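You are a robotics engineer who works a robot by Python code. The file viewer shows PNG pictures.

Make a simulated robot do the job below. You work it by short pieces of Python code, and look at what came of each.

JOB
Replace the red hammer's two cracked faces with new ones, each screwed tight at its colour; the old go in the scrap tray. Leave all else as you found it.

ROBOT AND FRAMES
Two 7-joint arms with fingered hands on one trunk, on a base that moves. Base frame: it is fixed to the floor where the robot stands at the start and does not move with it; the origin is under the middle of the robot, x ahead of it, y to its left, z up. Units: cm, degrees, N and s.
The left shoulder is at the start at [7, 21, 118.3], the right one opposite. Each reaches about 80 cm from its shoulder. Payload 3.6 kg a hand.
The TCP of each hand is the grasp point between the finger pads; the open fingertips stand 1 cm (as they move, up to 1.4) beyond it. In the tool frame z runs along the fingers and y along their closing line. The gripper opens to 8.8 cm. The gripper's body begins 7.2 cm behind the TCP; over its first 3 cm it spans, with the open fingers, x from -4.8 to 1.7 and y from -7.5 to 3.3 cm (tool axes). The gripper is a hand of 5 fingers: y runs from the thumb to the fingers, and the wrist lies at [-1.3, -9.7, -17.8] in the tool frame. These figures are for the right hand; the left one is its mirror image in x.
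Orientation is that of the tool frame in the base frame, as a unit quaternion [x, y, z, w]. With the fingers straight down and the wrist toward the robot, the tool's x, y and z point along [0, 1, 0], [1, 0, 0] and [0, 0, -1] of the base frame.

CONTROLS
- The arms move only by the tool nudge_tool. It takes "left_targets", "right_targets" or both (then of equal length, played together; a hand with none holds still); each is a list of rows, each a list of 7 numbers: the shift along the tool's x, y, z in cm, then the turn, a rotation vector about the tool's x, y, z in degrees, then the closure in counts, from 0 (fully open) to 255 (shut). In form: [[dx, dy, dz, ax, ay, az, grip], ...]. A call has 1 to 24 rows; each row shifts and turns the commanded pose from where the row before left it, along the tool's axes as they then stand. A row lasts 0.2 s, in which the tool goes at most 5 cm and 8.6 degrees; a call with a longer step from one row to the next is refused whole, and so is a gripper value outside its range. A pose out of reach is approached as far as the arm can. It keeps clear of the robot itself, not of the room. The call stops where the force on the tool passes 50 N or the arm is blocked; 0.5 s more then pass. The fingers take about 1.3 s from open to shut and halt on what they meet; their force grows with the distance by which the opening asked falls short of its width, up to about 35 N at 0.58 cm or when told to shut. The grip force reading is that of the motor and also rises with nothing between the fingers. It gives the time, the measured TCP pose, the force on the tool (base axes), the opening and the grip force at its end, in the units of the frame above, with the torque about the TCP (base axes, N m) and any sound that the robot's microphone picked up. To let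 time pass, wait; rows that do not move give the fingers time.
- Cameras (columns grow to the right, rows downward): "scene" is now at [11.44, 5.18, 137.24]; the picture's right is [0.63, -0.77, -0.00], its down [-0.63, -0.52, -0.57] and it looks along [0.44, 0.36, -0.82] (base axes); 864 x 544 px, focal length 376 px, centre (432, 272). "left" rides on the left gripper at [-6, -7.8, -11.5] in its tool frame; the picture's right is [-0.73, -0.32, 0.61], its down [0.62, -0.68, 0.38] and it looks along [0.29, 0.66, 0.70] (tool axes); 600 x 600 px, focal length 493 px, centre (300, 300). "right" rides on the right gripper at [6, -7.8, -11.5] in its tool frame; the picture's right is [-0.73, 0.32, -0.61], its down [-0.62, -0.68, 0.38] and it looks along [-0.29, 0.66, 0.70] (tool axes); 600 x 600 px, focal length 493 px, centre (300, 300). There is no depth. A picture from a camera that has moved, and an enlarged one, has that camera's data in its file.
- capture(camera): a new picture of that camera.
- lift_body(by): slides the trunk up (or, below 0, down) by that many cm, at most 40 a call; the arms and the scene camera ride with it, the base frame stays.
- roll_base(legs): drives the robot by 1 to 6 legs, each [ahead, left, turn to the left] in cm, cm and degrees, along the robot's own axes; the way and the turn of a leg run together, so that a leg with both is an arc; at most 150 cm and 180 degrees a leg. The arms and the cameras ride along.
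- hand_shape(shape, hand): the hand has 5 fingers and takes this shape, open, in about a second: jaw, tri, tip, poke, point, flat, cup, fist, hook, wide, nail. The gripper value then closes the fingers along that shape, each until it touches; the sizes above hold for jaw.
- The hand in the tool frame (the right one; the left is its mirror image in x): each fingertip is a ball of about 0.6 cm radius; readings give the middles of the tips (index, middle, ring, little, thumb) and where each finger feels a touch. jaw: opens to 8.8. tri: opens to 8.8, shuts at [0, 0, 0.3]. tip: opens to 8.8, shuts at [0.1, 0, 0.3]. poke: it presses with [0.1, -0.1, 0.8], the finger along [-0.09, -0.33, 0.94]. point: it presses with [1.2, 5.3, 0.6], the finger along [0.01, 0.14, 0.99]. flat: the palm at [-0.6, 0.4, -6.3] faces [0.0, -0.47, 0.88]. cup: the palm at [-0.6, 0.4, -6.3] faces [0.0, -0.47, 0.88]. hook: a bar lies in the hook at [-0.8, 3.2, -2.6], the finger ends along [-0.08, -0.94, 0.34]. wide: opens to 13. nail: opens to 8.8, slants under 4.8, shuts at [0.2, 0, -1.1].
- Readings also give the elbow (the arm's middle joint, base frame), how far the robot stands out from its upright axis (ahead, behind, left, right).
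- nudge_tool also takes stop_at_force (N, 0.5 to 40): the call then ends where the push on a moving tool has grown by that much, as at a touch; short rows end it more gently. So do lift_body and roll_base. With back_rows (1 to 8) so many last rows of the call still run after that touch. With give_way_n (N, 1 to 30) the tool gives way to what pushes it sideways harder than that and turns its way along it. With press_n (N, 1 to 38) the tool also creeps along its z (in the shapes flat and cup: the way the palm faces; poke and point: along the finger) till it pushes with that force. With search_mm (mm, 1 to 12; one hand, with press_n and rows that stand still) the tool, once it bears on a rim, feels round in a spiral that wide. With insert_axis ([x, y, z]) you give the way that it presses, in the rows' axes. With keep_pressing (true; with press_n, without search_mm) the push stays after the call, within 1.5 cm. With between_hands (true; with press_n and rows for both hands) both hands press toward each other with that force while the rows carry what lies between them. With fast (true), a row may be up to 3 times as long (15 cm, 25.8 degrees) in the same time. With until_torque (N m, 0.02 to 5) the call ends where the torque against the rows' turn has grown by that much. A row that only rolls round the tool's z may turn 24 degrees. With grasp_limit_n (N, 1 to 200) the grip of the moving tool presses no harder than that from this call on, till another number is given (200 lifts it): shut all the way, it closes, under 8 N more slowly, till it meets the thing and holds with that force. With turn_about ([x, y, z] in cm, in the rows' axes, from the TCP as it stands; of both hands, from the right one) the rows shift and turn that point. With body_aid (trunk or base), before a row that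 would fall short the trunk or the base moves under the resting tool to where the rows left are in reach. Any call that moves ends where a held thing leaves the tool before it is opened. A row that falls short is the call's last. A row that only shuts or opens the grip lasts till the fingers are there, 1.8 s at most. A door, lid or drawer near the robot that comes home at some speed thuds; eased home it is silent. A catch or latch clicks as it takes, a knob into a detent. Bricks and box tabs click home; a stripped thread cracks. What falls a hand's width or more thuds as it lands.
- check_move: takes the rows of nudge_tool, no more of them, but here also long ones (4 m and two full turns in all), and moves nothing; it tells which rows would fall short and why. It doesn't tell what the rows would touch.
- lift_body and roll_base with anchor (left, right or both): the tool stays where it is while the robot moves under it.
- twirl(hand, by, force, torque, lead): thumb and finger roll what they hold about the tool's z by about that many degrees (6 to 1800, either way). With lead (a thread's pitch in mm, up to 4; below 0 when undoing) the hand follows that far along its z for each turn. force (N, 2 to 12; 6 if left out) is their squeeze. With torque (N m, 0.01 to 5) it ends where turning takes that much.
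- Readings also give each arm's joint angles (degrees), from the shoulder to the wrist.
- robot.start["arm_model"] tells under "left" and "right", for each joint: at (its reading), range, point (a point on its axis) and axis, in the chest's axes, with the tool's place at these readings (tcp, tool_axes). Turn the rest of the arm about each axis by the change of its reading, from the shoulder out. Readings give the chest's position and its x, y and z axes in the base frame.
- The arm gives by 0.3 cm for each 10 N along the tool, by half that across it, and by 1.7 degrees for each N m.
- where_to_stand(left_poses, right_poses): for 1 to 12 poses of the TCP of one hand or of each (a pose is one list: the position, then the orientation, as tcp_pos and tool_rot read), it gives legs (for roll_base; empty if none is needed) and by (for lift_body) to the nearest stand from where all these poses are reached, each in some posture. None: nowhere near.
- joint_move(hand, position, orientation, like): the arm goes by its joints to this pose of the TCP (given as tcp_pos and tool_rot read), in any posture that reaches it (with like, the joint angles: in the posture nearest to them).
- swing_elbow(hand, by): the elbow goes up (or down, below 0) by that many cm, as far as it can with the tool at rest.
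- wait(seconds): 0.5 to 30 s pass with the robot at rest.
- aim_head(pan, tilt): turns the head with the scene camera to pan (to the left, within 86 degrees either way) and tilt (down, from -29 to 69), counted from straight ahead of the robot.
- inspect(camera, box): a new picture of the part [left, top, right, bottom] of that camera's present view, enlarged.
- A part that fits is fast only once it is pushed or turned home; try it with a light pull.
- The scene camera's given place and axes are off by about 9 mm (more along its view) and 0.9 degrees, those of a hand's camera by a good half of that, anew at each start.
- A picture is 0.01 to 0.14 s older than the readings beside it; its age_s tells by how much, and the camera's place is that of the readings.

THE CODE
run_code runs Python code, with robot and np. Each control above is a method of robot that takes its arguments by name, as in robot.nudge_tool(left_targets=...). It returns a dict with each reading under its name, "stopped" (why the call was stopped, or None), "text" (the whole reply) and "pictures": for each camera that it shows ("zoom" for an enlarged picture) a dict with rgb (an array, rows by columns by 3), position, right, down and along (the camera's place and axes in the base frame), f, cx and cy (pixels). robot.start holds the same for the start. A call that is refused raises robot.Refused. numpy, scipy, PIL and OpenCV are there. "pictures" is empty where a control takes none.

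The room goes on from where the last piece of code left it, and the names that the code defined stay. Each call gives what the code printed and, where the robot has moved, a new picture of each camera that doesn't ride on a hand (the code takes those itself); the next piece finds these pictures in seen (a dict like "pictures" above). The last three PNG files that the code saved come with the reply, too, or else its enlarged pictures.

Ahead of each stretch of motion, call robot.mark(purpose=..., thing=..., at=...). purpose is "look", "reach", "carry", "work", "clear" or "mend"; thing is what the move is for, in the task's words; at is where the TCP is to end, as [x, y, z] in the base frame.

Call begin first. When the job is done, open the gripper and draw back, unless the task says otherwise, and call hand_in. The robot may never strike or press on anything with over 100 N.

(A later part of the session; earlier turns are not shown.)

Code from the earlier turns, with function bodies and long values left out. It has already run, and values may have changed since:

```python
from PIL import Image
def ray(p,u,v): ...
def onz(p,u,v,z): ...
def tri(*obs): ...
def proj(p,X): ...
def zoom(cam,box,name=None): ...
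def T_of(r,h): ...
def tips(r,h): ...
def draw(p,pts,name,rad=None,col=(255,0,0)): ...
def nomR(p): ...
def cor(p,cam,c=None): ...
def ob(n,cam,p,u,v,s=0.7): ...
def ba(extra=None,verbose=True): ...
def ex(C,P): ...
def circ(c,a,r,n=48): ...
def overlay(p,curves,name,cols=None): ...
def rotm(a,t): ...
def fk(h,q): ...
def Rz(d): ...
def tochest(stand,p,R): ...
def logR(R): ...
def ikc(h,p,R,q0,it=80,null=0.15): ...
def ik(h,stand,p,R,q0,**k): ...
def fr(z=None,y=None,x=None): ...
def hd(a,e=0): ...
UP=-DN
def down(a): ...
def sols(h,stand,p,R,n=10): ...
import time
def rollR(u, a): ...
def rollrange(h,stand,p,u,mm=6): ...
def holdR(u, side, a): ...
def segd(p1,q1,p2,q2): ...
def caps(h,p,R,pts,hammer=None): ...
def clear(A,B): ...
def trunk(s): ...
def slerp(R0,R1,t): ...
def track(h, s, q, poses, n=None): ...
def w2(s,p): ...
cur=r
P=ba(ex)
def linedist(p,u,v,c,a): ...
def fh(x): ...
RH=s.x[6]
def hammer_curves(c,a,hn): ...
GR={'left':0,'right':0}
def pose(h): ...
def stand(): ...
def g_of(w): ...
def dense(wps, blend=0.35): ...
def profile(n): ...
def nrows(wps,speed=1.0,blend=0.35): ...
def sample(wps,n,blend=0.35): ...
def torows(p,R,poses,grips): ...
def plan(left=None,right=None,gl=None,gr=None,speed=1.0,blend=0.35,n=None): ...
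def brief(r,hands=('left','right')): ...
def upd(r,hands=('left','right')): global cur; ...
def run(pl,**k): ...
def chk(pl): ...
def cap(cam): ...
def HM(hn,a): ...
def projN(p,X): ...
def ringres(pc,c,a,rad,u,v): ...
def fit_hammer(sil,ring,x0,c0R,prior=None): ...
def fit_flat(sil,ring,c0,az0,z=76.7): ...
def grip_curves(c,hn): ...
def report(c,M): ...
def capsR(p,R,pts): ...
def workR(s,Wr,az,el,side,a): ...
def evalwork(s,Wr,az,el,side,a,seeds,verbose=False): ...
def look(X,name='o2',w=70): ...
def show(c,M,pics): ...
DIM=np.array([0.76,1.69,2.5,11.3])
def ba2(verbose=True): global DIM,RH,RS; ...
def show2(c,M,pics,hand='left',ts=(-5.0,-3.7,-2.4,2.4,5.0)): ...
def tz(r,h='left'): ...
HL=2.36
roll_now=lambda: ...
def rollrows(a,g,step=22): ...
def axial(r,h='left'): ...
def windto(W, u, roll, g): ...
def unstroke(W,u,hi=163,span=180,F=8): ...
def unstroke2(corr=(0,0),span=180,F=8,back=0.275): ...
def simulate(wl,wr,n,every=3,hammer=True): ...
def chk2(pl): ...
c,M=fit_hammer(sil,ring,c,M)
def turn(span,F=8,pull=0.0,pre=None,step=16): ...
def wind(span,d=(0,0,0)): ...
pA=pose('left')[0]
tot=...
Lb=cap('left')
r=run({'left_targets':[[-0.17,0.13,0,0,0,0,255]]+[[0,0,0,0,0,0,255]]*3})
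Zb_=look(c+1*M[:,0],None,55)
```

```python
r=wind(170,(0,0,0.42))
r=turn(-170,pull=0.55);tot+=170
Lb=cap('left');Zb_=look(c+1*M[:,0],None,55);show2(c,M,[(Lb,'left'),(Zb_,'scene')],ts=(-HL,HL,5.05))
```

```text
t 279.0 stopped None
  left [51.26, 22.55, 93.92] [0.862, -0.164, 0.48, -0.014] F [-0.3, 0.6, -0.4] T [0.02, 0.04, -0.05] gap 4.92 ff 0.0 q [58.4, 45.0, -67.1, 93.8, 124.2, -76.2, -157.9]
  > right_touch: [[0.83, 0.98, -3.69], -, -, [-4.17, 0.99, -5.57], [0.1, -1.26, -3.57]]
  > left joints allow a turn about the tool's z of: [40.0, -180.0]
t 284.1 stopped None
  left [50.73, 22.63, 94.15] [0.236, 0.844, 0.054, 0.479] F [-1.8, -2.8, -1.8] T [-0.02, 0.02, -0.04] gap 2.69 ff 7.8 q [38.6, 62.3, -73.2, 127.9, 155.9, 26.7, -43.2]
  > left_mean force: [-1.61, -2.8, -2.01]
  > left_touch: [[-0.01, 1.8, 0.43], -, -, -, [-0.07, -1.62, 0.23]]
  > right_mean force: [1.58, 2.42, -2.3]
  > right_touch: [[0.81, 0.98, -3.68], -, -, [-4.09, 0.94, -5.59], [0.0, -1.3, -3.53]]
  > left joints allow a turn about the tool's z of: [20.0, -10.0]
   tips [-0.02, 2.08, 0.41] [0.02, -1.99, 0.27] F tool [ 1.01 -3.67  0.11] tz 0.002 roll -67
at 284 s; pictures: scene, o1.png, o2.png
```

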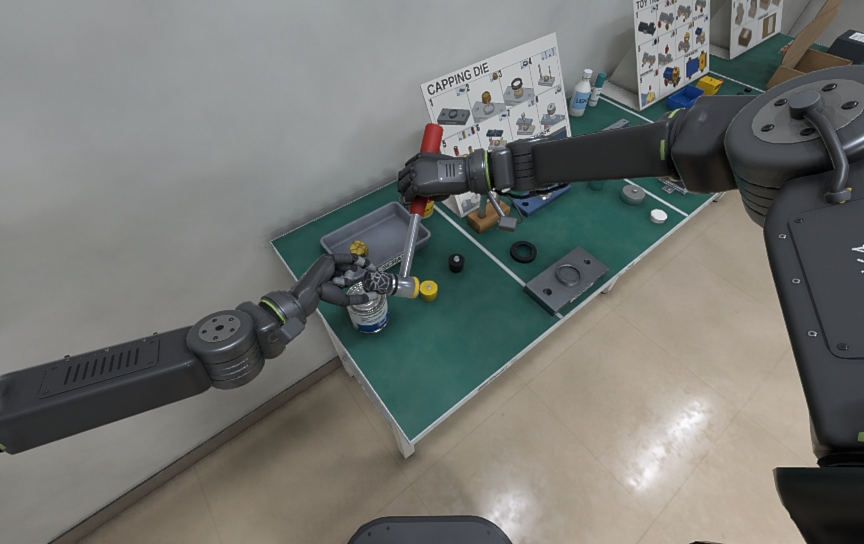

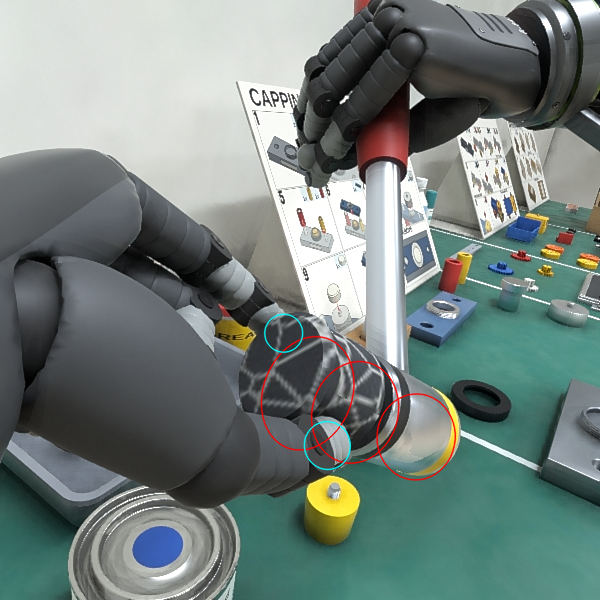

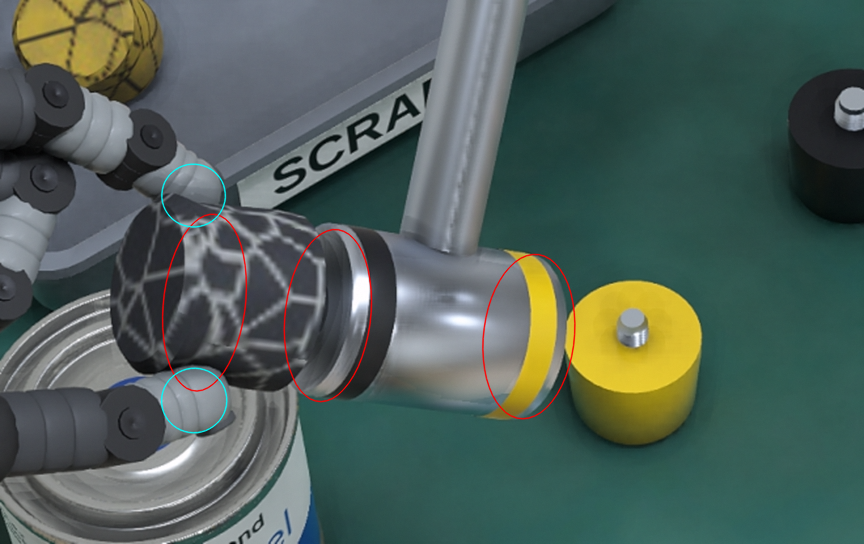

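```python
r=run({'left_targets':[[0.05,-0.2,-0.1,0,0,0,255],[0,0,-0.25,0,0,0,255],[0,0,-0.3,0,0,0,255]]+[[0,0,-0.5,0,0,0,255]]*3},stop_at_force=3.5);print(axial(r),r['left_fingertips'])
Lb=cap('left');Zb_=look(c+1*M[:,0]+2*M[:,1],None,55);Rb=cap('right');show2(c,M,[(Lb,'left'),(Zb_,'scene'),(Rb,'right')],ts=(-HL,HL))
```

```text
t 285.8 stopped None
  left [48.87, 22.8, 95.26] [0.24, 0.843, 0.056, 0.477] F [0.3, 0.2, -0.1] T [-0.02, -0.02, 0.01] gap 2.87 ff 8.0 q [38.0, 66.9, -71.8, 130.5, 155.6, 24.9, -41.7]
  > left_touch: [[0.03, 1.9, 0.33], -, -, -, [0.0, -1.46, 0.31]]
  > right_touch: [[0.88, 1.08, -3.63], -, -, [-4.13, 1.02, -5.45], [0.11, -1.36, -3.64]]
  > left joints allow a turn about the tool's z of: [20.0, -10.0]
[0.04 0.25 0.28] [[0.09, 2.23, 0.35], [0.71, -0.17, -4.93], [2.11, -0.4, -5.5], [3.17, -0.49, -5.89], [-0.15, -1.92, 0.2]]
at 286 s; pictures: scene, o1.png, o2.png, o3.png
```

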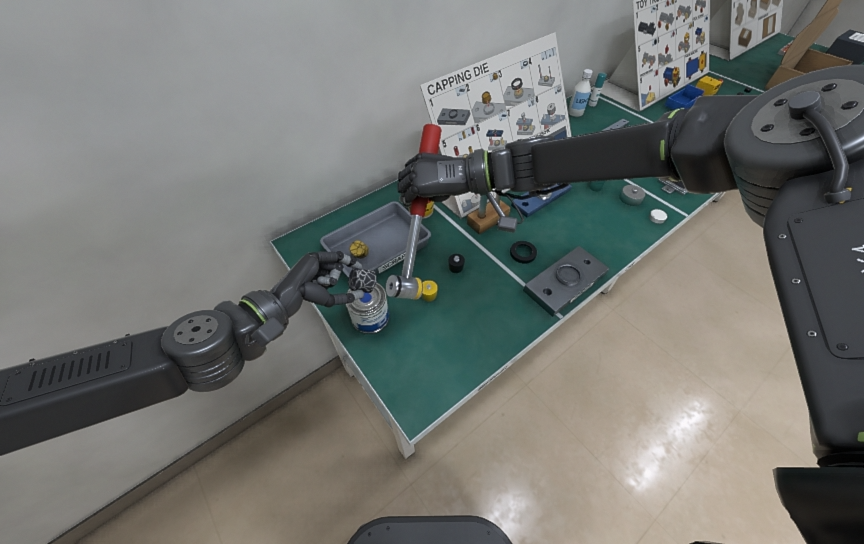

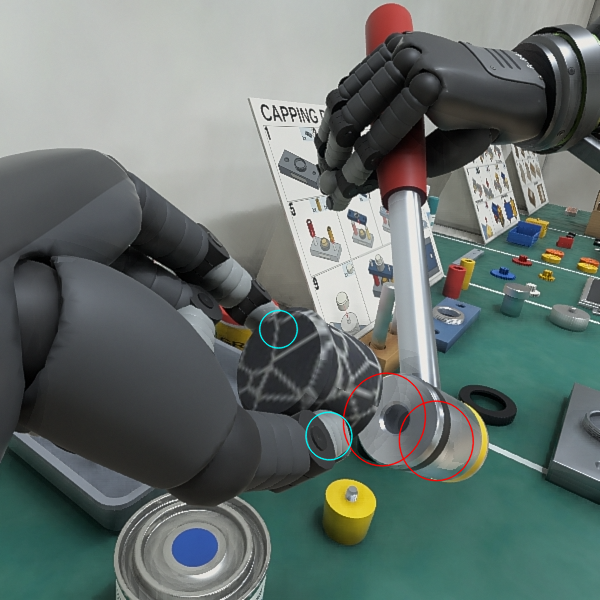

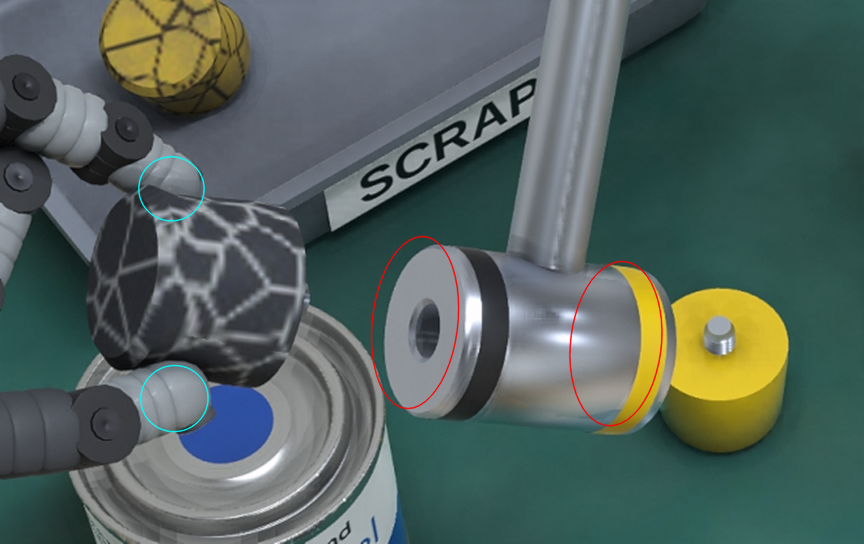

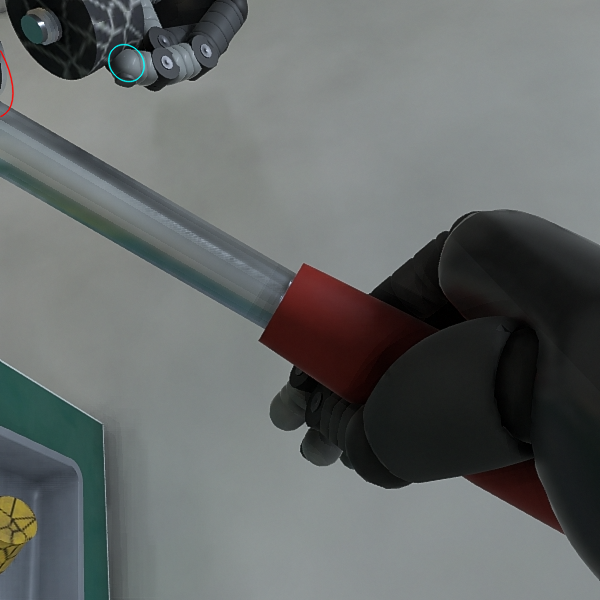

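```python
S=stand()
qL=np.array([25,35,-30,95,115,-50,-110.]);qRp=np.array([62,40,-98,98,-146,38,-131.])
t0=time.time();res=[]
for Wr in([46,4,96],[52,4,96],[48,-4,96],[46,10,98]):
  W=w2(S,Wr)
  for az,el in[(-90,0),(-75,0),(-90,20),(-75,20),(-90,-20),(-75,-20),(-60,10)]:
    v=hd(az+S[2],el)
    Ls={}
    for ro in range(-60,121,30):
        q,e,m,pts=ik('left',S,W,rollR(v,ro),qL,it=40)
        if e<0.3:Ls[ro]=(q,m,pts)
    for ro in range(-180,180,30):
        RL=rollR(v,ro);RR=fr(z=-v,y=RL[:,1])
        q,e,m,pts=ik('right',S,W,RR,qRp,it=40)
        if e>0.3:continue
        for dl in(90,-90):
            k=(ro+dl+180)%360-180
            if k in Ls: res.append((round(min(m,Ls[k][1])),Wr,az,el,'rollL',k,'rollR',ro,q.round().astype(int).tolist(),Ls[k][0].round().astype(int).tolist()))
res.sort(key=lambda r:-r[0])
for r_ in res[:12]:print(r_)
print('flipped R')
for r_ in [x for x in res if x[8][4]<-60][:12]:print(r_)
print(time.time()-t0)
```

```text
(44, [52, 4, 96], -90, -20, 'rollL', -60, 'rollR', -150, [47, 36, -70, 94, -57, 20, -99], [16, 25, -21, 98, 102, -37, -14])
(38, [48, -4, 96], -90, -20, 'rollL', -60, 'rollR', -150, [37, 50, -61, 104, -50, 25, -107], [25, 33, -49, 106, 95, -11, 1])
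(36, [52, 4, 96], -75, -20, 'rollL', -60, 'rollR', -150, [49, 30, -65, 80, -47, 44, -113], [37, 49, -66, 108, 110, 13, -2])
(35, [46, 4, 96], -75, -20, 'rollL', -30, 'rollR', -120, [18, 25, -38, 98, -70, 37, -132], [-1, 15, -9, 109, 107, -42, -53])
(35, [52, 4, 96], -75, -20, 'rollL', -30, 'rollR', -120, [27, 19, -36, 83, -66, 43, -136], [10, 12, -9, 96, 108, -45, -54])
(33, [46, 4, 96], -90, -20, 'rollL', -60, 'rollR', -150, [48, 43, -79, 108, -65, 9, -90], [7, 32, -23, 111, 102, -30, -11])
(33, [48, -4, 96], -75, -20, 'rollL', -30, 'rollR', -120, [16, 30, -28, 94, -62, 48, -137], [6, 11, -22, 103, 103, -31, -53])
(32, [46, 10, 98], -90, -20, 'rollL', -60, 'rollR', -150, [69, 34, -102, 107, -57, -7, -85], [2, 33, -9, 112, 106, -41, -11])
(32, [46, 10, 98], -75, -20, 'rollL', -30, 'rollR', -120, [27, 23, -50, 98, -74, 25, -124], [-2, 18, 0, 110, 111, -49, -49])
(31, [48, -4, 96], -90, -20, 'rollL', -30, 'rollR', -120, [8, 31, -27, 105, -74, 29, -128], [14, 11, -20, 93, 111, -50, -55])
(31, [46, 10, 98], -75, 0, 'rollL', -60, 'rollR', -150, [64, 32, -81, 102, -88, 34, -64], [-9, 8, 2, 112, 111, -39, -26])
(30, [52, 4, 96], -90, 0, 'rollL', -60, 'rollR', -150, [61, 38, -79, 101, -99, 29, -53], [10, 7, -6, 88, 115, -51, -30])
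flipped R
(35, [46, 4, 96], -75, -20, 'rollL', -30, 'rollR', -120, [18, 25, -38, 98, -70, 37, -132], [-1, 15, -9, 109, 107, -42, -53])
(35, [52, 4, 96], -75, -20, 'rollL', -30, 'rollR', -120, [27, 19, -36, 83, -66, 43, -136], [10, 12, -9, 96, 108, -45, -54])
(33, [46, 4, 96], -90, -20, 'rollL', -60, 'rollR', -150, [48, 43, -79, 108, -65, 9, -90], [7, 32, -23, 111, 102, -30, -11])
(33, [48, -4, 96], -75, -20, 'rollL', -30, 'rollR', -120, [16, 30, -28, 94, -62, 48, -137], [6, 11, -22, 103, 103, -31, -53])
(32, [46, 10, 98], -75, -20, 'rollL', -30, 'rollR', -120, [27, 23, -50, 98, -74, 25, -124], [-2, 18, 0, 110, 111, -49, -49])
(31, [48, -4, 96], -90, -20, 'rollL', -30, 'rollR', -120, [8, 31, -27, 105, -74, 29, -128], [14, 11, -20, 93, 111, -50, -55])
(31, [46, 10, 98], -75, 0, 'rollL', -60, 'rollR', -150, [64, 32, -81, 102, -88, 34, -64], [-9, 8, 2, 112, 111, -39, -26])
(30, [52, 4, 96], -90, 0, 'rollL', -60, 'rollR', -150, [61, 38, -79, 101, -99, 29, -53], [10, 7, -6, 88, 115, -51, -30])
(29, [46, 4, 96], -90, 0, 'rollL', -60, 'rollR', -150, [49, 42, -70, 115, -116, 35, -41], [-1, 9, -6, 101, 114, -49, -28])
(28, [46, 4, 96], -75, 0, 'rollL', -60, 'rollR', -150, [59, 41, -78, 104, -80, 36, -77], [-9, 5, -7, 109, 111, -34, -34])
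(27, [48, -4, 96], -90, 0, 'rollL', -60, 'rollR', -150, [56, 54, -77, 112, -90, 28, -64], [5, 4, -16, 95, 112, -40, -32])
(27, [48, -4, 96], -75, -20, 'rollL', 0, 'rollR', -90, [61, 43, -105, 88, -127, -51, -67], [13, 9, -19, 92, 115, -54, -87])
17.776071548461914
at 286 s; pictures: none, as the robot has not moved
```

```python
sil=[(Zb_,'scene','h',490,249),(Zb_,'scene','h',615,266),(Zb_,'scene','h',465,420),(Zb_,'scene','h',595,434),(Zb_,'scene','s',549,5),(Zb_,'scene','s',629,5),(Zb_,'scene','s',510,240),(Zb_,'scene','s',588,250),
     (Rb,'right','s',20,115),(Rb,'right','s',292,273),(Rb,'right','s',3,179),(Rb,'right','s',262,328),(Lb,'left','s',389,200),(Lb,'left','s',422,200),(Lb,'left','s',400,370),(Lb,'left','s',438,370)]
ring=[(Zb_,'scene','h',HL,0,425,328),(Lb,'left','h',HL,0,396,419),(Zb_,'scene','h',-HL+.15,RH,676,350),(Rb,'right','s',DIM[3],1.1,280,300)]
c,M=fit_hammer(sil,ring,c,M);report(c,M)
print('hole',M.T@(tri((cor(Zb_,'scene'),425,328),(cor(Lb,'left'),396,419))[0]-c))
p,R=pose('right');MT=R.T@M;CT=R.T@(c-p)
print('old yellow',onz(cor(Zb_,'scene'),178,55,77))
Md=HM(hd(12,12),hd(102));Rd=Md@MT.T;cd=np.array([54.0,16.2,76.7]);pd=cd-Rd@CT
print('tcp',pd,'tips',[(pd+Rd@t).round(1) for t in cur['right_fingertips']],Rd[:,2])
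for pT,az,el,ya in(([60,45.5,78.3],55,-55,-15),([60,45,78.3],55,-55,-35),([61,45,78.3],50,-50,-25)):
    RT=fr(z=hd(az,el),y=hd(ya));q,e,m,pts=ik('left',S,pT,RT,[57,25,-73,46,119,-36,-104]);print(pT,q.round(),e,m,'thumb',pT+RT@[0,-3,.3],'cam',pT+RT@[-6,-7.8,-11.5])
```

```text
res [ 0.04  0.01 -0.03  0.03  0.07 -0.05  0.01  0.01 -0.01 -0.03 -0.01  0.
  0.    0.06  0.01 -0.    0.06  0.01  0.02 -0.03  0.01 -0.04  0.1   0.07]
head [55.54 21.53 91.2 ] in tool [13.94  0.34  0.71] | handle [0.5  0.58 0.65] in tool [-0.94 -0.05 -0.32] | axis [-0.84  0.14  0.52] in tool [-0.06  1.    0.03]
hole [0.01 2.4  0.03]
old yellow [54.1  44.41 77.  ]
tcp [67.52 19.58 75.75] tips [array([67.2, 19. , 75.8]), array([68.5, 18.9, 76. ]), array([69.7, 19.8, 75.7]), array([71.1, 20.4, 76.5]), array([67.4, 20.1, 76. ])] [-0.12  0.   -0.99]
[60, 45.5, 78.3] [  53.    6.  -33.   24.   89.  -45. -120.] 4.974979163126514e-05 22.097818708930504 thumb [57.34 46.71 77.56] cam [47.75 38.05 83.14]
[60, 45, 78.3] [  60.    2.  -34.   12.   85.  -52. -134.] 0.6574735169500404 9.68260201082621 thumb [57.64 46.86 78.05] cam [47.01 40.04 84.28]
[61, 45, 78.3] [  57.    2.  -22.   13.   86.  -50. -139.] 0.3865222185500311 10.771490921294948 thumb [58.58 46.68 77.68] cam [47.65 39.1  82.32]
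at 286 s; pictures: none, as the robot has not moved
```

```python
pT=np.array([59.3,44.3,78.5]);RT=fr(z=hd(55,-56),y=hd(-15))
pl0,Rl0=pose('left')
wl=[(np.array([45.5,28,97.]),slerp(Rl0,RT,0.3)),(pT+[-5,-3,13],slerp(Rl0,RT,0.9)),(pT,RT)]
wr=[(np.array([67,23,93.]),slerp(R,Rd,0.75)),(pd+[0,0,7],Rd),(pd+[0,0,1.3],Rd)]
n=nrows([pose('left')]+wl,0.9);n=max(n,nrows([pose('right')]+wr,0.8));print(n)
simulate(wl,wr,n,2);pl=plan(left=wl,right=wr,n=n);chk2(pl)
```

```text
18
0 L [49. 23. 95.] 15 0.0 camL [ 39.  15. 104.] | R [55. 21. 91.] 15 0.0 g [ 0.4 -0.5  0.7] clear -1.2 ('fing', 'head')
2 L [47. 25. 96.] 18 0.0 camL [ 37.  17. 104.] | R [55. 20. 92.] 17 0.0 g [ 0.4 -0.5  0.8] clear 1.4 ('fing', 'head')
4 L [46. 28. 96.] 23 0.0 camL [ 36.  19. 104.] | R [55. 18. 92.] 16 0.0 g [ 0.3 -0.5  0.9] clear 4.2 ('fing', 'head')
6 L [47. 31. 96.] 31 0.0 camL [ 37.  22. 102.] | R [55. 17. 92.] 14 0.0 g [ 0.2 -0.4  0.9] clear 6.3 ('fing', 'head')
8 L [49. 34. 95.] 40 0.0 camL [ 38.  25. 101.] | R [54. 17. 93.] 11 0.0 g [ 0.1 -0.3  0.9] clear 8.7 ('fing', 'head')
10 L [51. 37. 93.] 49 0.0 camL [40. 29. 99.] | R [54. 16. 92.] 10 0.0 g [-0.  -0.2  1. ] clear 11.5 ('fing', 'head')
12 L [54. 40. 91.] 43 0.0 camL [42. 32. 97.] | R [54. 16. 89.] 23 0.0 g [-0.1 -0.1  1. ] clear 13.4 ('cam', 'head')
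14 L [57. 43. 86.] 40 0.0 camL [45. 35. 91.] | R [54. 16. 84.] 30 0.0 g [-0.1 -0.   1. ] clear 14.1 ('cam', 'head')
16 L [59. 44. 80.] 39 0.0 camL [47. 37. 85.] | R [54. 16. 79.] 32 0.0 g [-0.1 -0.   1. ] clear 14.1 ('cam', 'head')
17 L [59. 44. 78.] 35 0.0 camL [47. 37. 84.] | R [54. 16. 78.] 32 0.0 g [-0.1 -0.   1. ] clear 14.2 ('cam', 'head')
18 rows: every row is in reach
at 286 s; pictures: scene
```

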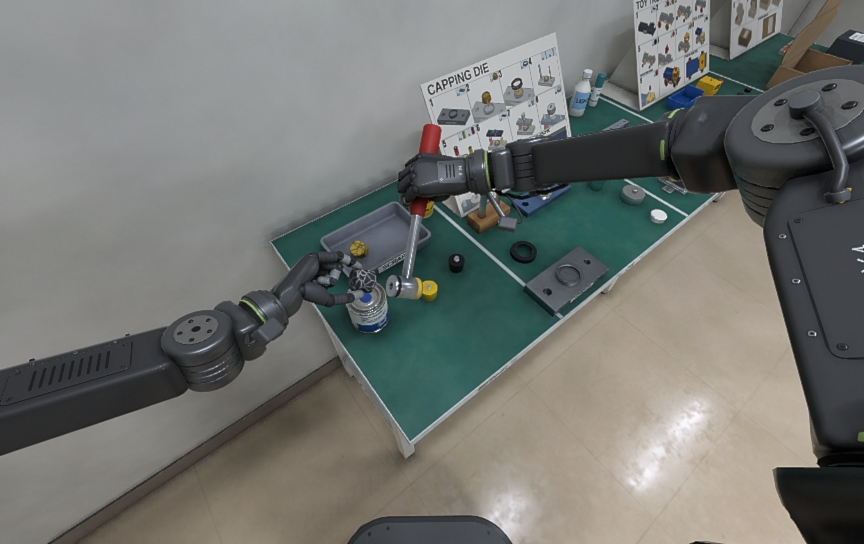

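```python
wr=[(np.array([67,23,93.]),slerp(R,Rd,0.75)),(pd+[0,0,8],Rd),(pd+[0,0,3.2],Rd)]
robot.mark(purpose='carry',thing='cracked black face',at=pT.tolist())
r=run(plan(left=wl,right=wr,n=19))
Lb=cap('left');Image.fromarray(Lb['rgb']).save('o1.png')
p,R=pose('right');Zb_=look(np.array([60,20,78.]),None,85);Rb=cap('right')
overlay(cor(Zb_,'scene'),hammer_curves(p+R@CT,R@MT[:,1],R@MT[:,0])[1:3]+hammer_curves(p+R@CT,R@MT[:,1],R@MT[:,0])[4:],'o2')
overlay(cor(Rb,'right'),hammer_curves(p+R@CT,R@MT[:,1],R@MT[:,0])[4:],'o3')
```

```text
t 290.7 stopped None
  left [59.22, 44.29, 78.73] [0.773, 0.564, 0.276, -0.094] F [-0.8, -0.3, -0.6] T [0.01, 0.01, 0.02] gap 2.77 ff 8.1 q [58.9, 19.0, -76.6, 40.3, 125.4, -30.6, -111.9]
  right [67.63, 19.64, 79.07] [-0.135, 0.989, 0.008, -0.062] F [0.5, -0.7, -4.5] T [0.04, -0.15, -0.04] gap 0.02 ff 34.5 q [83.4, 37.4, -123.7, 97.0, -134.7, 17.7, -126.0]
  > left_touch: [[0.09, 1.85, 0.32], -, -, -, [-0.03, -1.38, 0.28]]
  > right_touch: [[0.77, 1.04, -3.69], -, -, [-4.02, 0.95, -5.53], [0.03, -1.31, -3.62]]
  > left joints allow a turn about the tool's z of: [20.0, -170.0]
  > right joints allow a turn about the tool's z of: [160.0, -20.0]
at 291 s; pictures: scene, o1.png, o2.png, o3.png
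```

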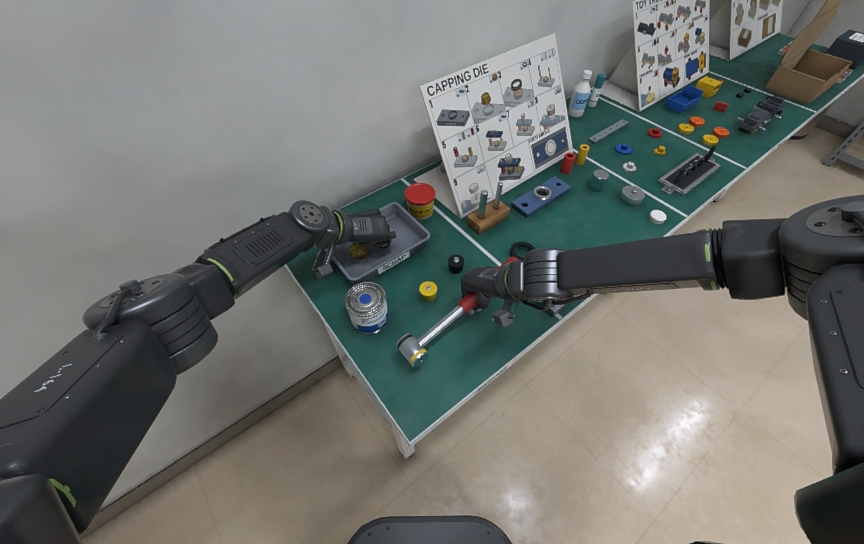

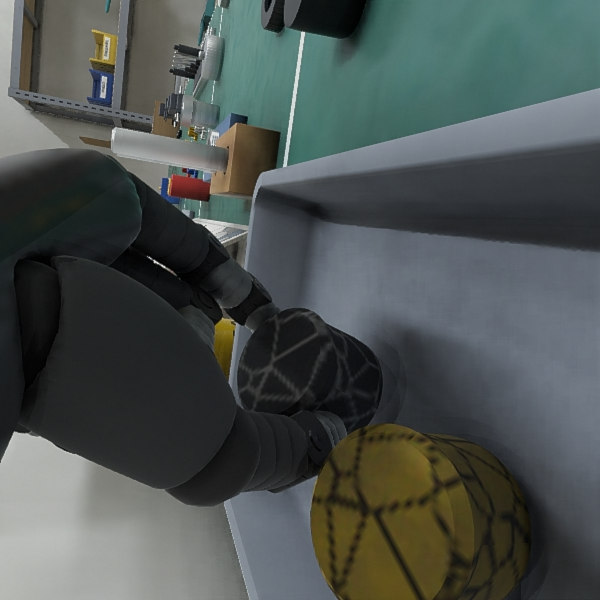

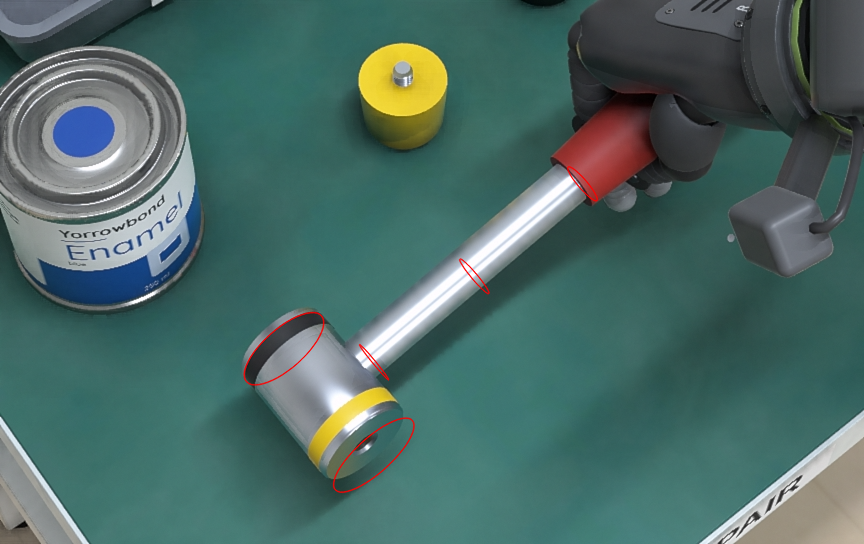

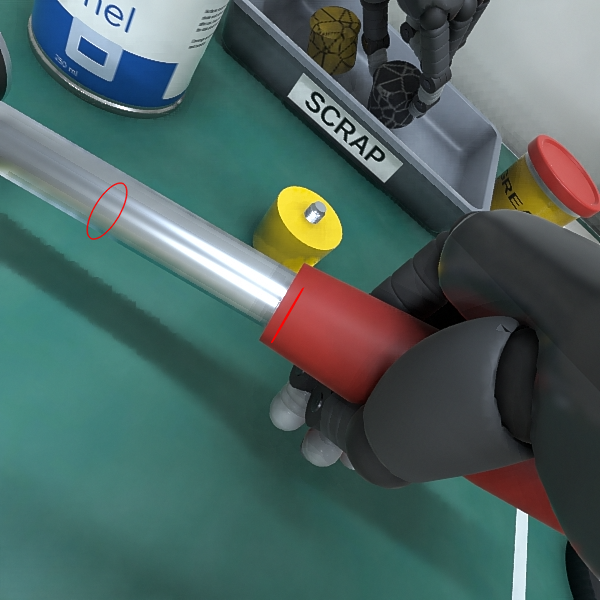

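```python
robot.mark(purpose='clear',thing='cracked black face',at=pT.tolist())
r=run({'left_targets':[[0,0,0,0,0,0,g_of(4.4)]]})
p,R=pose('right')
robot.mark(purpose='carry',thing='red hammer',at=(p+[0,0,-3]).round(1).tolist())
r=run(plan(right=[(p+[0,0,-3.0],R)],n=4),stop_at_force=3)
r=run({'right_targets':[[0,0,0,0,0,0,g] for g in(235,215,200,185,170,150,115)]});print(r['right_fingertips'])
Zb_=look(np.array([62,26,77.]),'o1',115);Rb=cap('right');Image.fromarray(Rb['rgb']).save('o2.png')
```

```text
t 292.3 stopped None
  left [59.22, 44.3, 78.75] [0.773, 0.564, 0.275, -0.095] F [0.0, -0.4, 0.6] T [0.03, -0.05, -0.01] gap 4.42 ff 0.1 q [58.9, 19.0, -76.6, 40.4, 125.4, -30.6, -111.9]
  > left_mean force: [-0.01, -0.13, -0.08]
  > right_mean force: [0.03, -0.16, -4.25]
  > right_touch: [[0.78, 1.02, -3.67], -, -, [-4.14, 1.08, -5.59], [0.06, -1.34, -3.6]]
  > left joints allow a turn about the tool's z of: [20.0, -170.0]
t 293.9 stopped None
  right [67.48, 19.74, 75.93] [-0.135, 0.989, 0.009, -0.062] F [-1.0, -0.3, -3.6] T [0.06, -0.16, 0.01] gap 0.02 ff 35.2 q [77.7, 35.9, -121.7, 92.1, -138.0, 16.2, -125.9]
  > right_touch: [[0.86, 1.03, -3.7], -, -, [-4.13, 0.99, -5.57], [0.12, -1.32, -3.59]]
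  > right joints allow a turn about the tool's z of: [160.0, -20.0]
t 297.3 stopped None
  right [67.51, 19.5, 76.0] [-0.135, 0.989, 0.01, -0.06] F [1.6, -0.2, 3.6] T [-0.11, -0.08, 0.01] gap 5.07 ff 17.8 q [77.3, 36.2, -121.1, 92.4, -138.6, 16.5, -125.8]
  > left_mean force: [-0.01, -0.06, -0.08]
  > right_mean force: [-0.3, 0.21, -0.13]
  > right_touch: [-, -, -, -, [-0.6, -3.78, 0.82]]
  > right joints allow a turn about the tool's z of: [160.0, -20.0]
[[0.51, 2.97, 0.27], [-0.91, 2.99, 0.29], [-2.29, 2.97, 0.02], [-3.52, 3.19, -0.96], [-0.09, -3.51, 0.26]]
at 297 s; pictures: scene, o1.png, o2.png
```

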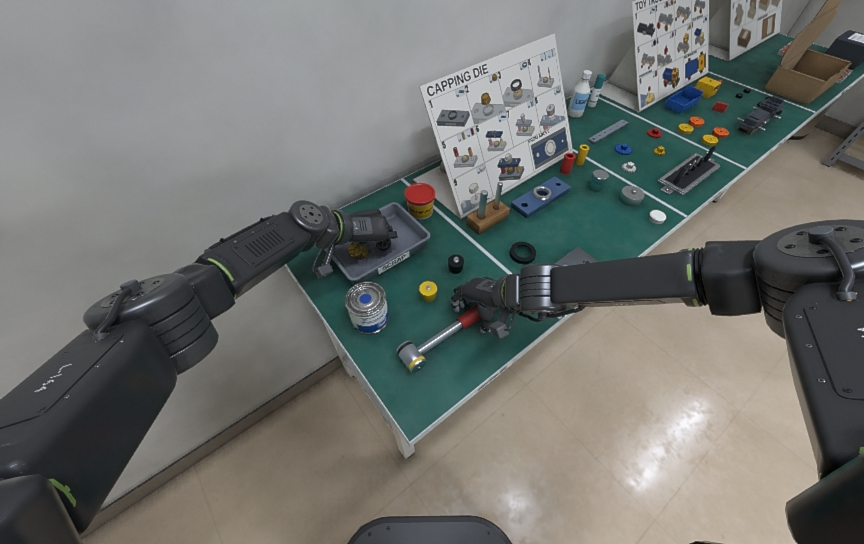

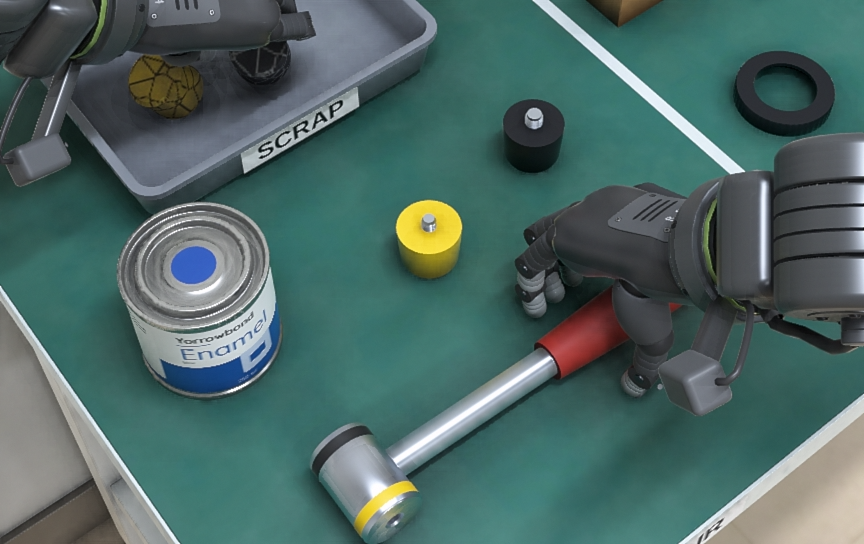

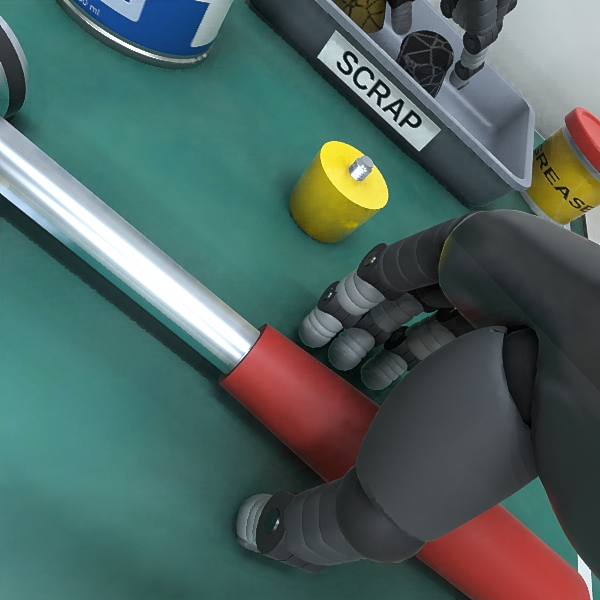

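```python
S=stand()
Hp=w2(S,[50,4,96]);vH=hd(-80+S[2],-15);RLH=rollR(vH,-40);RRH=fr(z=-vH,y=rollR(vH,-130)[:,1])
pY=P['ytop']+[0,0,-0.6];RP=down(100)
pl0,Rl0=pose('left');p,R=pose('right')
wl=[(pl0+[-3,-2,10],Rl0),(np.array([45,32,97.]),slerp(Rl0,RLH,0.6)),(Hp-11*vH,RLH)]
wr=[(p+[0,0,6],R),(pY+[0.5,-1.5,7.5],RP),(pY+[0,0,6.5],RP)]
n=max(nrows([pose('left')]+wl,0.95),nrows([pose('right')]+wr,0.8));print(n,Hp)
simulate(wl,wr,n,2,hammer=False);pl=plan(left=wl,right=wr,n=n,gl=g_of(5.2));chk2(pl)
```

```text
16 [56.44 25.01 96.  ]
0 L [59. 44. 80.] 44 0.0 camL [47. 36. 85.] | R [68. 20. 76.] 32 0.0 g [-0.1 -0.   1. ] clear 18.8 ('fing', 'fing')
2 L [56. 42. 87.] 42 0.0 camL [44. 35. 92.] | R [68. 20. 78.] 32 0.0 g [-0.1 -0.   1. ] clear 19.1 ('fing', 'fing')
4 L [53. 39. 91.] 36 0.0 camL [40. 32. 96.] | R [67. 20. 81.] 32 0.0 g [-0.1 -0.   1. ] clear 18.8 ('fing', 'fing')
6 L [50. 36. 93.] 32 0.0 camL [37. 30. 98.] | R [67. 21. 82.] 34 0.0 g [-0.1 -0.   1. ] clear 17.8 ('fing', 'fing')
8 L [47. 34. 96.] 28 0.0 camL [34. 28. 99.] | R [66. 23. 83.] 35 0.0 g [-0.1 -0.   1. ] clear 17.0 ('fing', 'fing')
10 L [45. 31. 97.] 25 0.0 camL [ 32.  26. 100.] | R [65. 24. 84.] 34 0.0 g [-0. -0.  1.] clear 15.9 ('fing', 'fing')
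12 L [46. 30. 98.] 24 0.0 camL [ 32.  24. 100.] | R [64. 26. 84.] 35 0.0 g [-0. -0.  1.] clear 12.2 ('fing', 'cam')
14 L [46. 28. 99.] 25 0.0 camL [ 32.  22. 100.] | R [63. 28. 84.] 36 0.0 g [0. 0. 1.] clear 9.6 ('fing', 'cam')
15 L [46. 28. 99.] 26 0.0 camL [ 32.  22. 100.] | R [63. 28. 84.] 36 0.0 g [0. 0. 1.] clear 9.2 ('fing', 'cam')
16 rows: every row is in reach
at 297 s; pictures: scene
```

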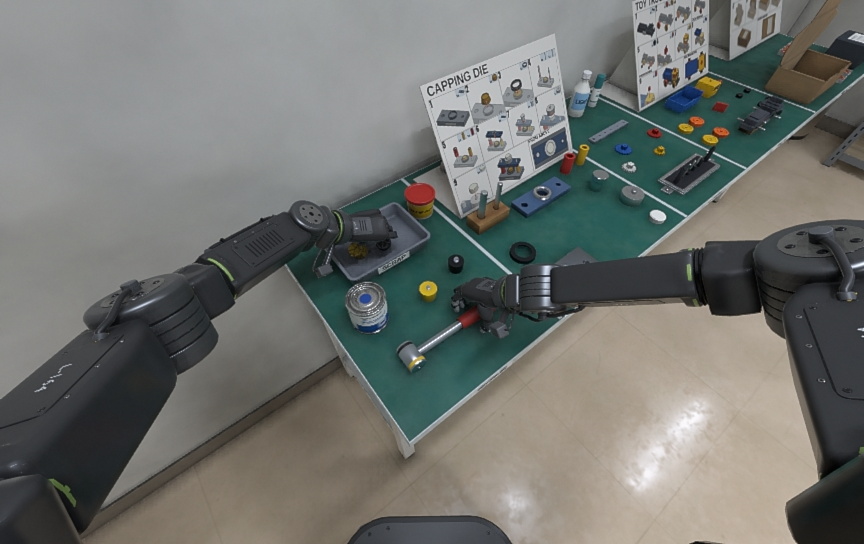

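```python
robot.mark(purpose='reach',thing='new yellow face',at=pY.round(1).tolist())
r=run(pl)
r=upd(robot.hand_shape(shape='tip',hand='right'),['right']);GR['right']=0;print(r['right_fingertips'])
Rb=cap('right');uu=proj(cor(Rb,'right'),P['ytop']);ZRb=zoom('right',[uu[0]-90,uu[1]-90,uu[0]+90,uu[1]+90])
def face_curves(top,a):  # a: stud direction
    return [circ(top,a,1.72),circ(top+0.8*a,a,0.33),circ(top-2.75*a,a,1.5)]
overlay(cor(ZRb,'right'),face_curves(P['ytop'],UP),'o1')
Zb_=look(P['ytop'],None,45);overlay(cor(Zb_,'scene'),face_curves(P['ytop'],UP),'o2')
Lb=cap('left');overlay(cor(Lb,'left'),face_curves(P['ytop'],UP),'o3')
```

```text
t 302.0 stopped None
  left [46.28, 28.08, 98.63] [0.436, 0.663, 0.178, 0.582] F [0.5, 0.2, 0.0] T [-0.01, -0.03, -0.03] gap 5.4 ff 0.0 q [7.5, 45.9, -20.9, 103.4, 157.7, -34.6, -68.3]
  right [62.88, 28.29, 83.72] [-0.086, 0.996, 0.001, -0.003] F [0.7, -0.3, -0.3] T [0.0, 0.01, 0.04] gap 4.75 ff 0.0 q [88.7, 21.1, -119.3, 88.0, -126.1, 32.3, -122.6]
  > left joints allow a turn about the tool's z of: [60.0, -50.0]
  > right joints allow a turn about the tool's z of: [110.0, -10.0]
t 302.9 stopped None
  right [62.91, 28.29, 83.77] [-0.086, 0.996, 0.001, -0.003] F [0.5, 0.2, 0.0] T [-0.01, -0.02, 0.02] gap 8.27 ff 0.0 q [88.8, 21.1, -119.3, 88.1, -126.0, 32.3, -122.7]
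[[0.01, 4.92, 0.25], [-0.87, -0.24, -3.86], [-2.15, -0.67, -4.18], [-3.01, -0.72, -4.55], [0.04, -4.91, 0.25]]
at 303 s; pictures: scene, o1.png, o2.png, o3.png
```

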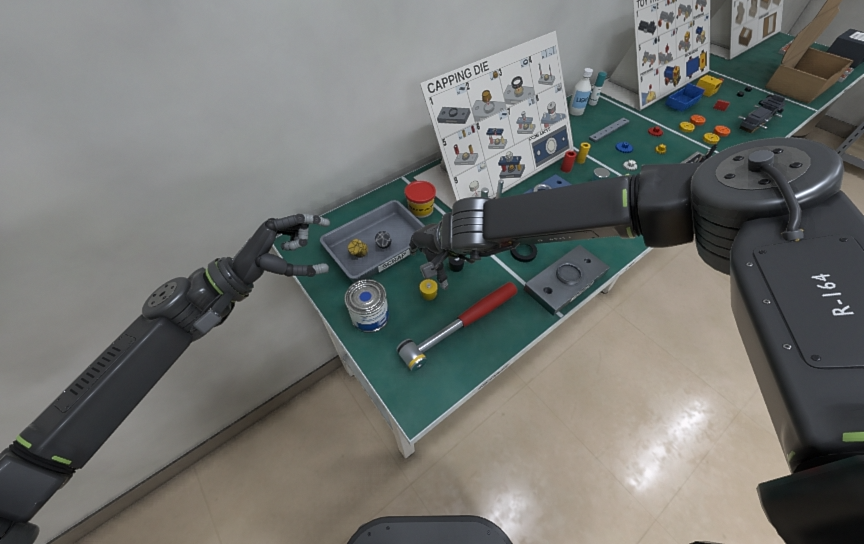

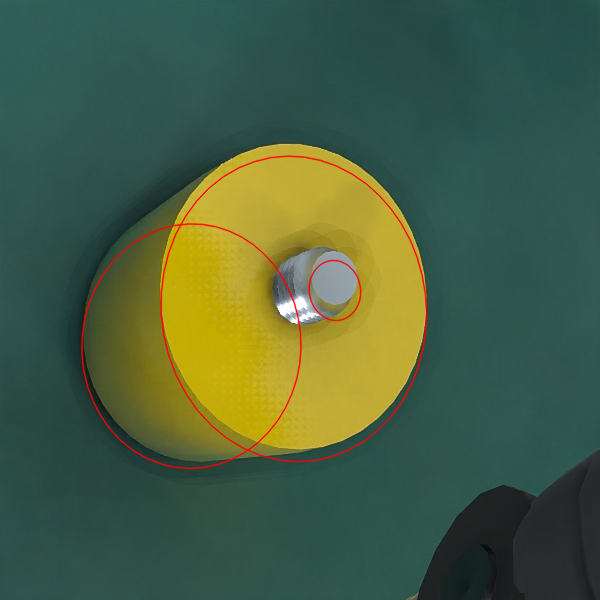

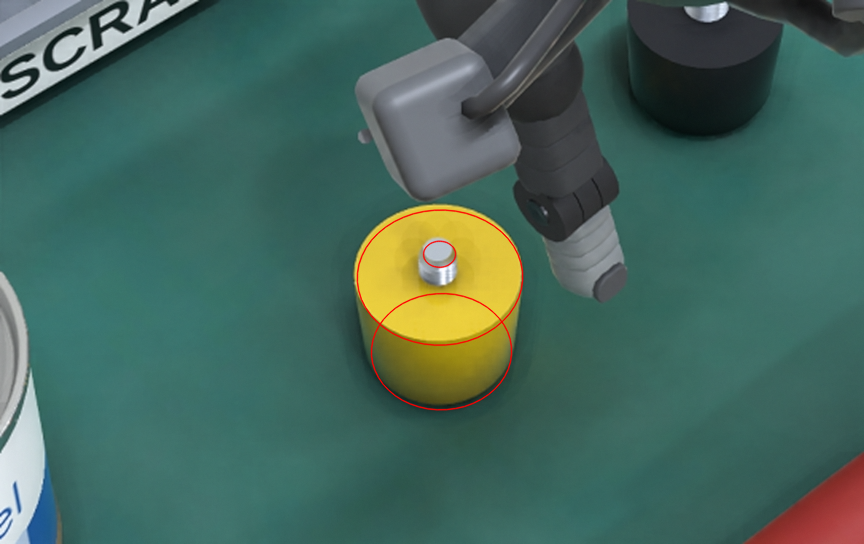

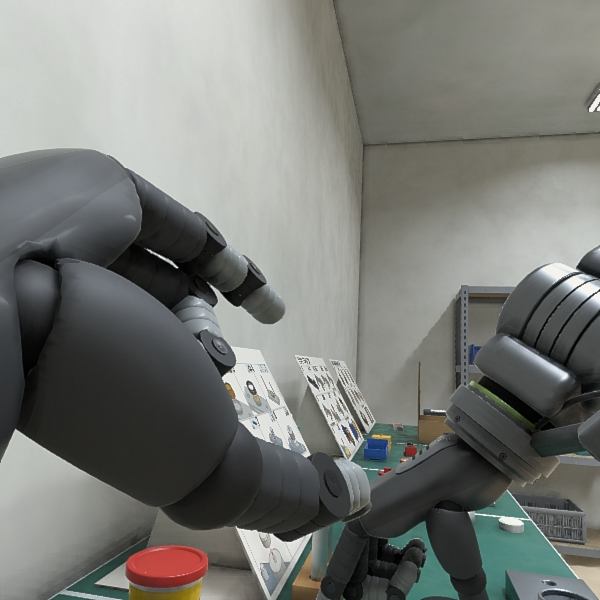

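```python
a=onz(cor(ZRb,'right'),294,296,77.77);b=onz(cor(Zb_,'scene'),438,273,77.77);print(a,b,P['ytop'])
top=(a+b)/2;pY=top+[0,0,-0.62]
r=run(plan(right=[(pY,RP)],gr=g_of(5.0),n=6));d=pose('right')[1].T@(pY-pose('right')[0]);print(d)
r=run({'right_targets':[[float(d[0])*.6,float(d[1])*.6,0,0,0,0,g_of(4.3)],[0,0,0,0,0,0,255]]},grasp_limit_n=8);print(r['right_fingertips'])
Rb=cap('right');overlay(cor(Rb,'right'),face_curves(top,UP),'o1')
```

```text
[62.78 28.23 77.77] [62.9  28.31 77.77] [62.89 28.23 77.77]
t 304.5 stopped None
  right [62.82, 28.23, 77.14] [-0.088, 0.996, -0.001, 0.003] F [0.3, 0.8, 0.3] T [0.02, -0.01, 0.03] gap 5.03 ff 0.1 q [79.7, 18.0, -119.4, 79.4, -133.4, 28.8, -120.9]
  > right joints allow a turn about the tool's z of: [110.0, -10.0]
[-0.02  0.04 -0.01]
t 306.5 stopped None
  right [62.82, 28.23, 77.12] [-0.087, 0.996, -0.001, 0.003] F [-0.4, 0.4, 0.5] T [0.01, -0.01, 0.01] gap 2.89 ff 8.3 q [79.6, 18.0, -119.4, 79.5, -133.6, 28.8, -120.8]
  > right_touch: [[0.0, 1.62, 0.34], -, -, -, [-0.01, -1.72, 0.17]]
  > right joints allow a turn about the tool's z of: [110.0, -10.0]
[[0.01, 2.07, 0.29], [-0.72, -0.28, -4.54], [-2.04, -0.63, -5.1], [-2.92, -0.68, -5.62], [0.09, -2.11, 0.22]]
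at 307 s; pictures: scene, o1.png
```

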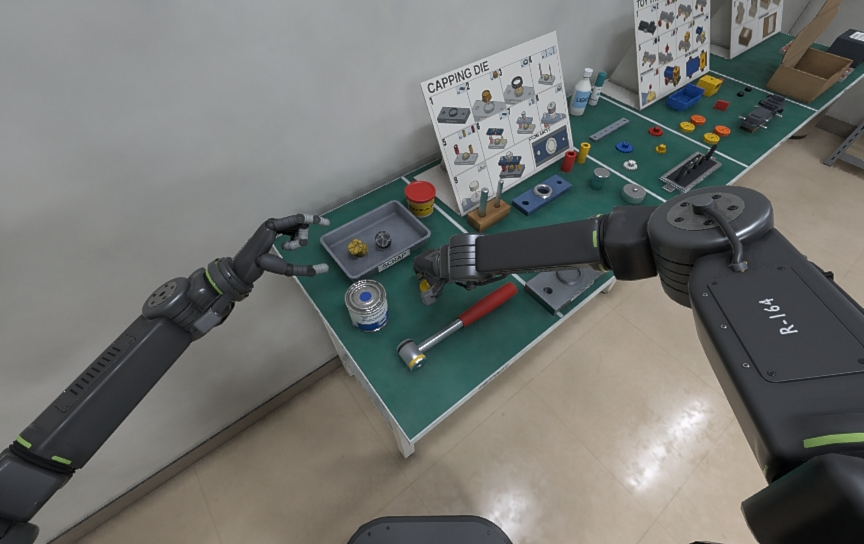

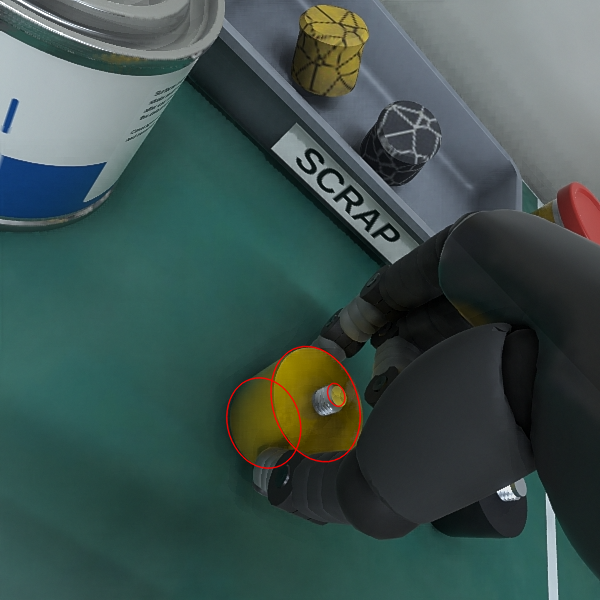

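```python
p,R=pose('right');FT=R.T@(top-p);FA=R.T@UP
pRH=Hp+1.0*vH
wr=[(p+[0,0,8],slerp(R,RRH,0.05)),(pRH+[4,-1,-2],slerp(R,RRH,0.75)),(pRH,RRH)]
n=nrows([pose('right')]+wr,0.95);simulate(None,wr,n,3,hammer=False);pl=plan(right=wr,n=n);chk2(pl)
print(robot.check_move(left_targets=plan(left=[(Hp,RLH)])['left_targets'])['text'])
```

```text
0 L [46. 28. 99.] 32 0.0 camL [ 32.  22. 100.] | R [63. 28. 79.] 33 0.0 g [-0.  0.  1.] clear 10.9 ('fing', 'cam')
3 L [46. 28. 99.] 26 0.0 camL [ 32.  22. 100.] | R [63. 28. 86.] 36 0.0 g [-0.3  0.1  1. ] clear 10.1 ('fing', 'cam')
6 L [46. 28. 99.] 26 0.0 camL [ 32.  22. 100.] | R [62. 26. 89.] 31 0.0 g [-0.6  0.2  0.8] clear 12.0 ('fing', 'fing')
9 L [46. 28. 99.] 26 0.0 camL [ 32.  22. 100.] | R [62. 25. 91.] 32 0.0 g [-0.8  0.3  0.6] clear 10.7 ('fing', 'fing')
12 L [46. 28. 99.] 26 0.0 camL [ 32.  22. 100.] | R [61. 24. 93.] 38 0.0 g [-0.9  0.4  0.3] clear 9.4 ('fing', 'fing')
15 L [46. 28. 99.] 25 0.0 camL [ 32.  22. 100.] | R [59. 24. 95.] 41 0.0 g [-0.8  0.5 -0.1] clear 7.1 ('fing', 'fing')
18 L [46. 28. 99.] 25 0.0 camL [ 32.  22. 100.] | R [57. 25. 96.] 48 0.0 g [-0.7  0.6 -0.3] clear 4.9 ('fing', 'fing')
19 rows: every row is in reach
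every row is in reach
left fingertips at the last pose, as now bent (base frame): [[58.0, 26.8, 98.2], [52.7, 26.6, 96.3], [52.0, 27.6, 95.5], [51.5, 28.4, 94.9], [55.5, 23.1, 93.5]]
at 307 s; pictures: scene
```

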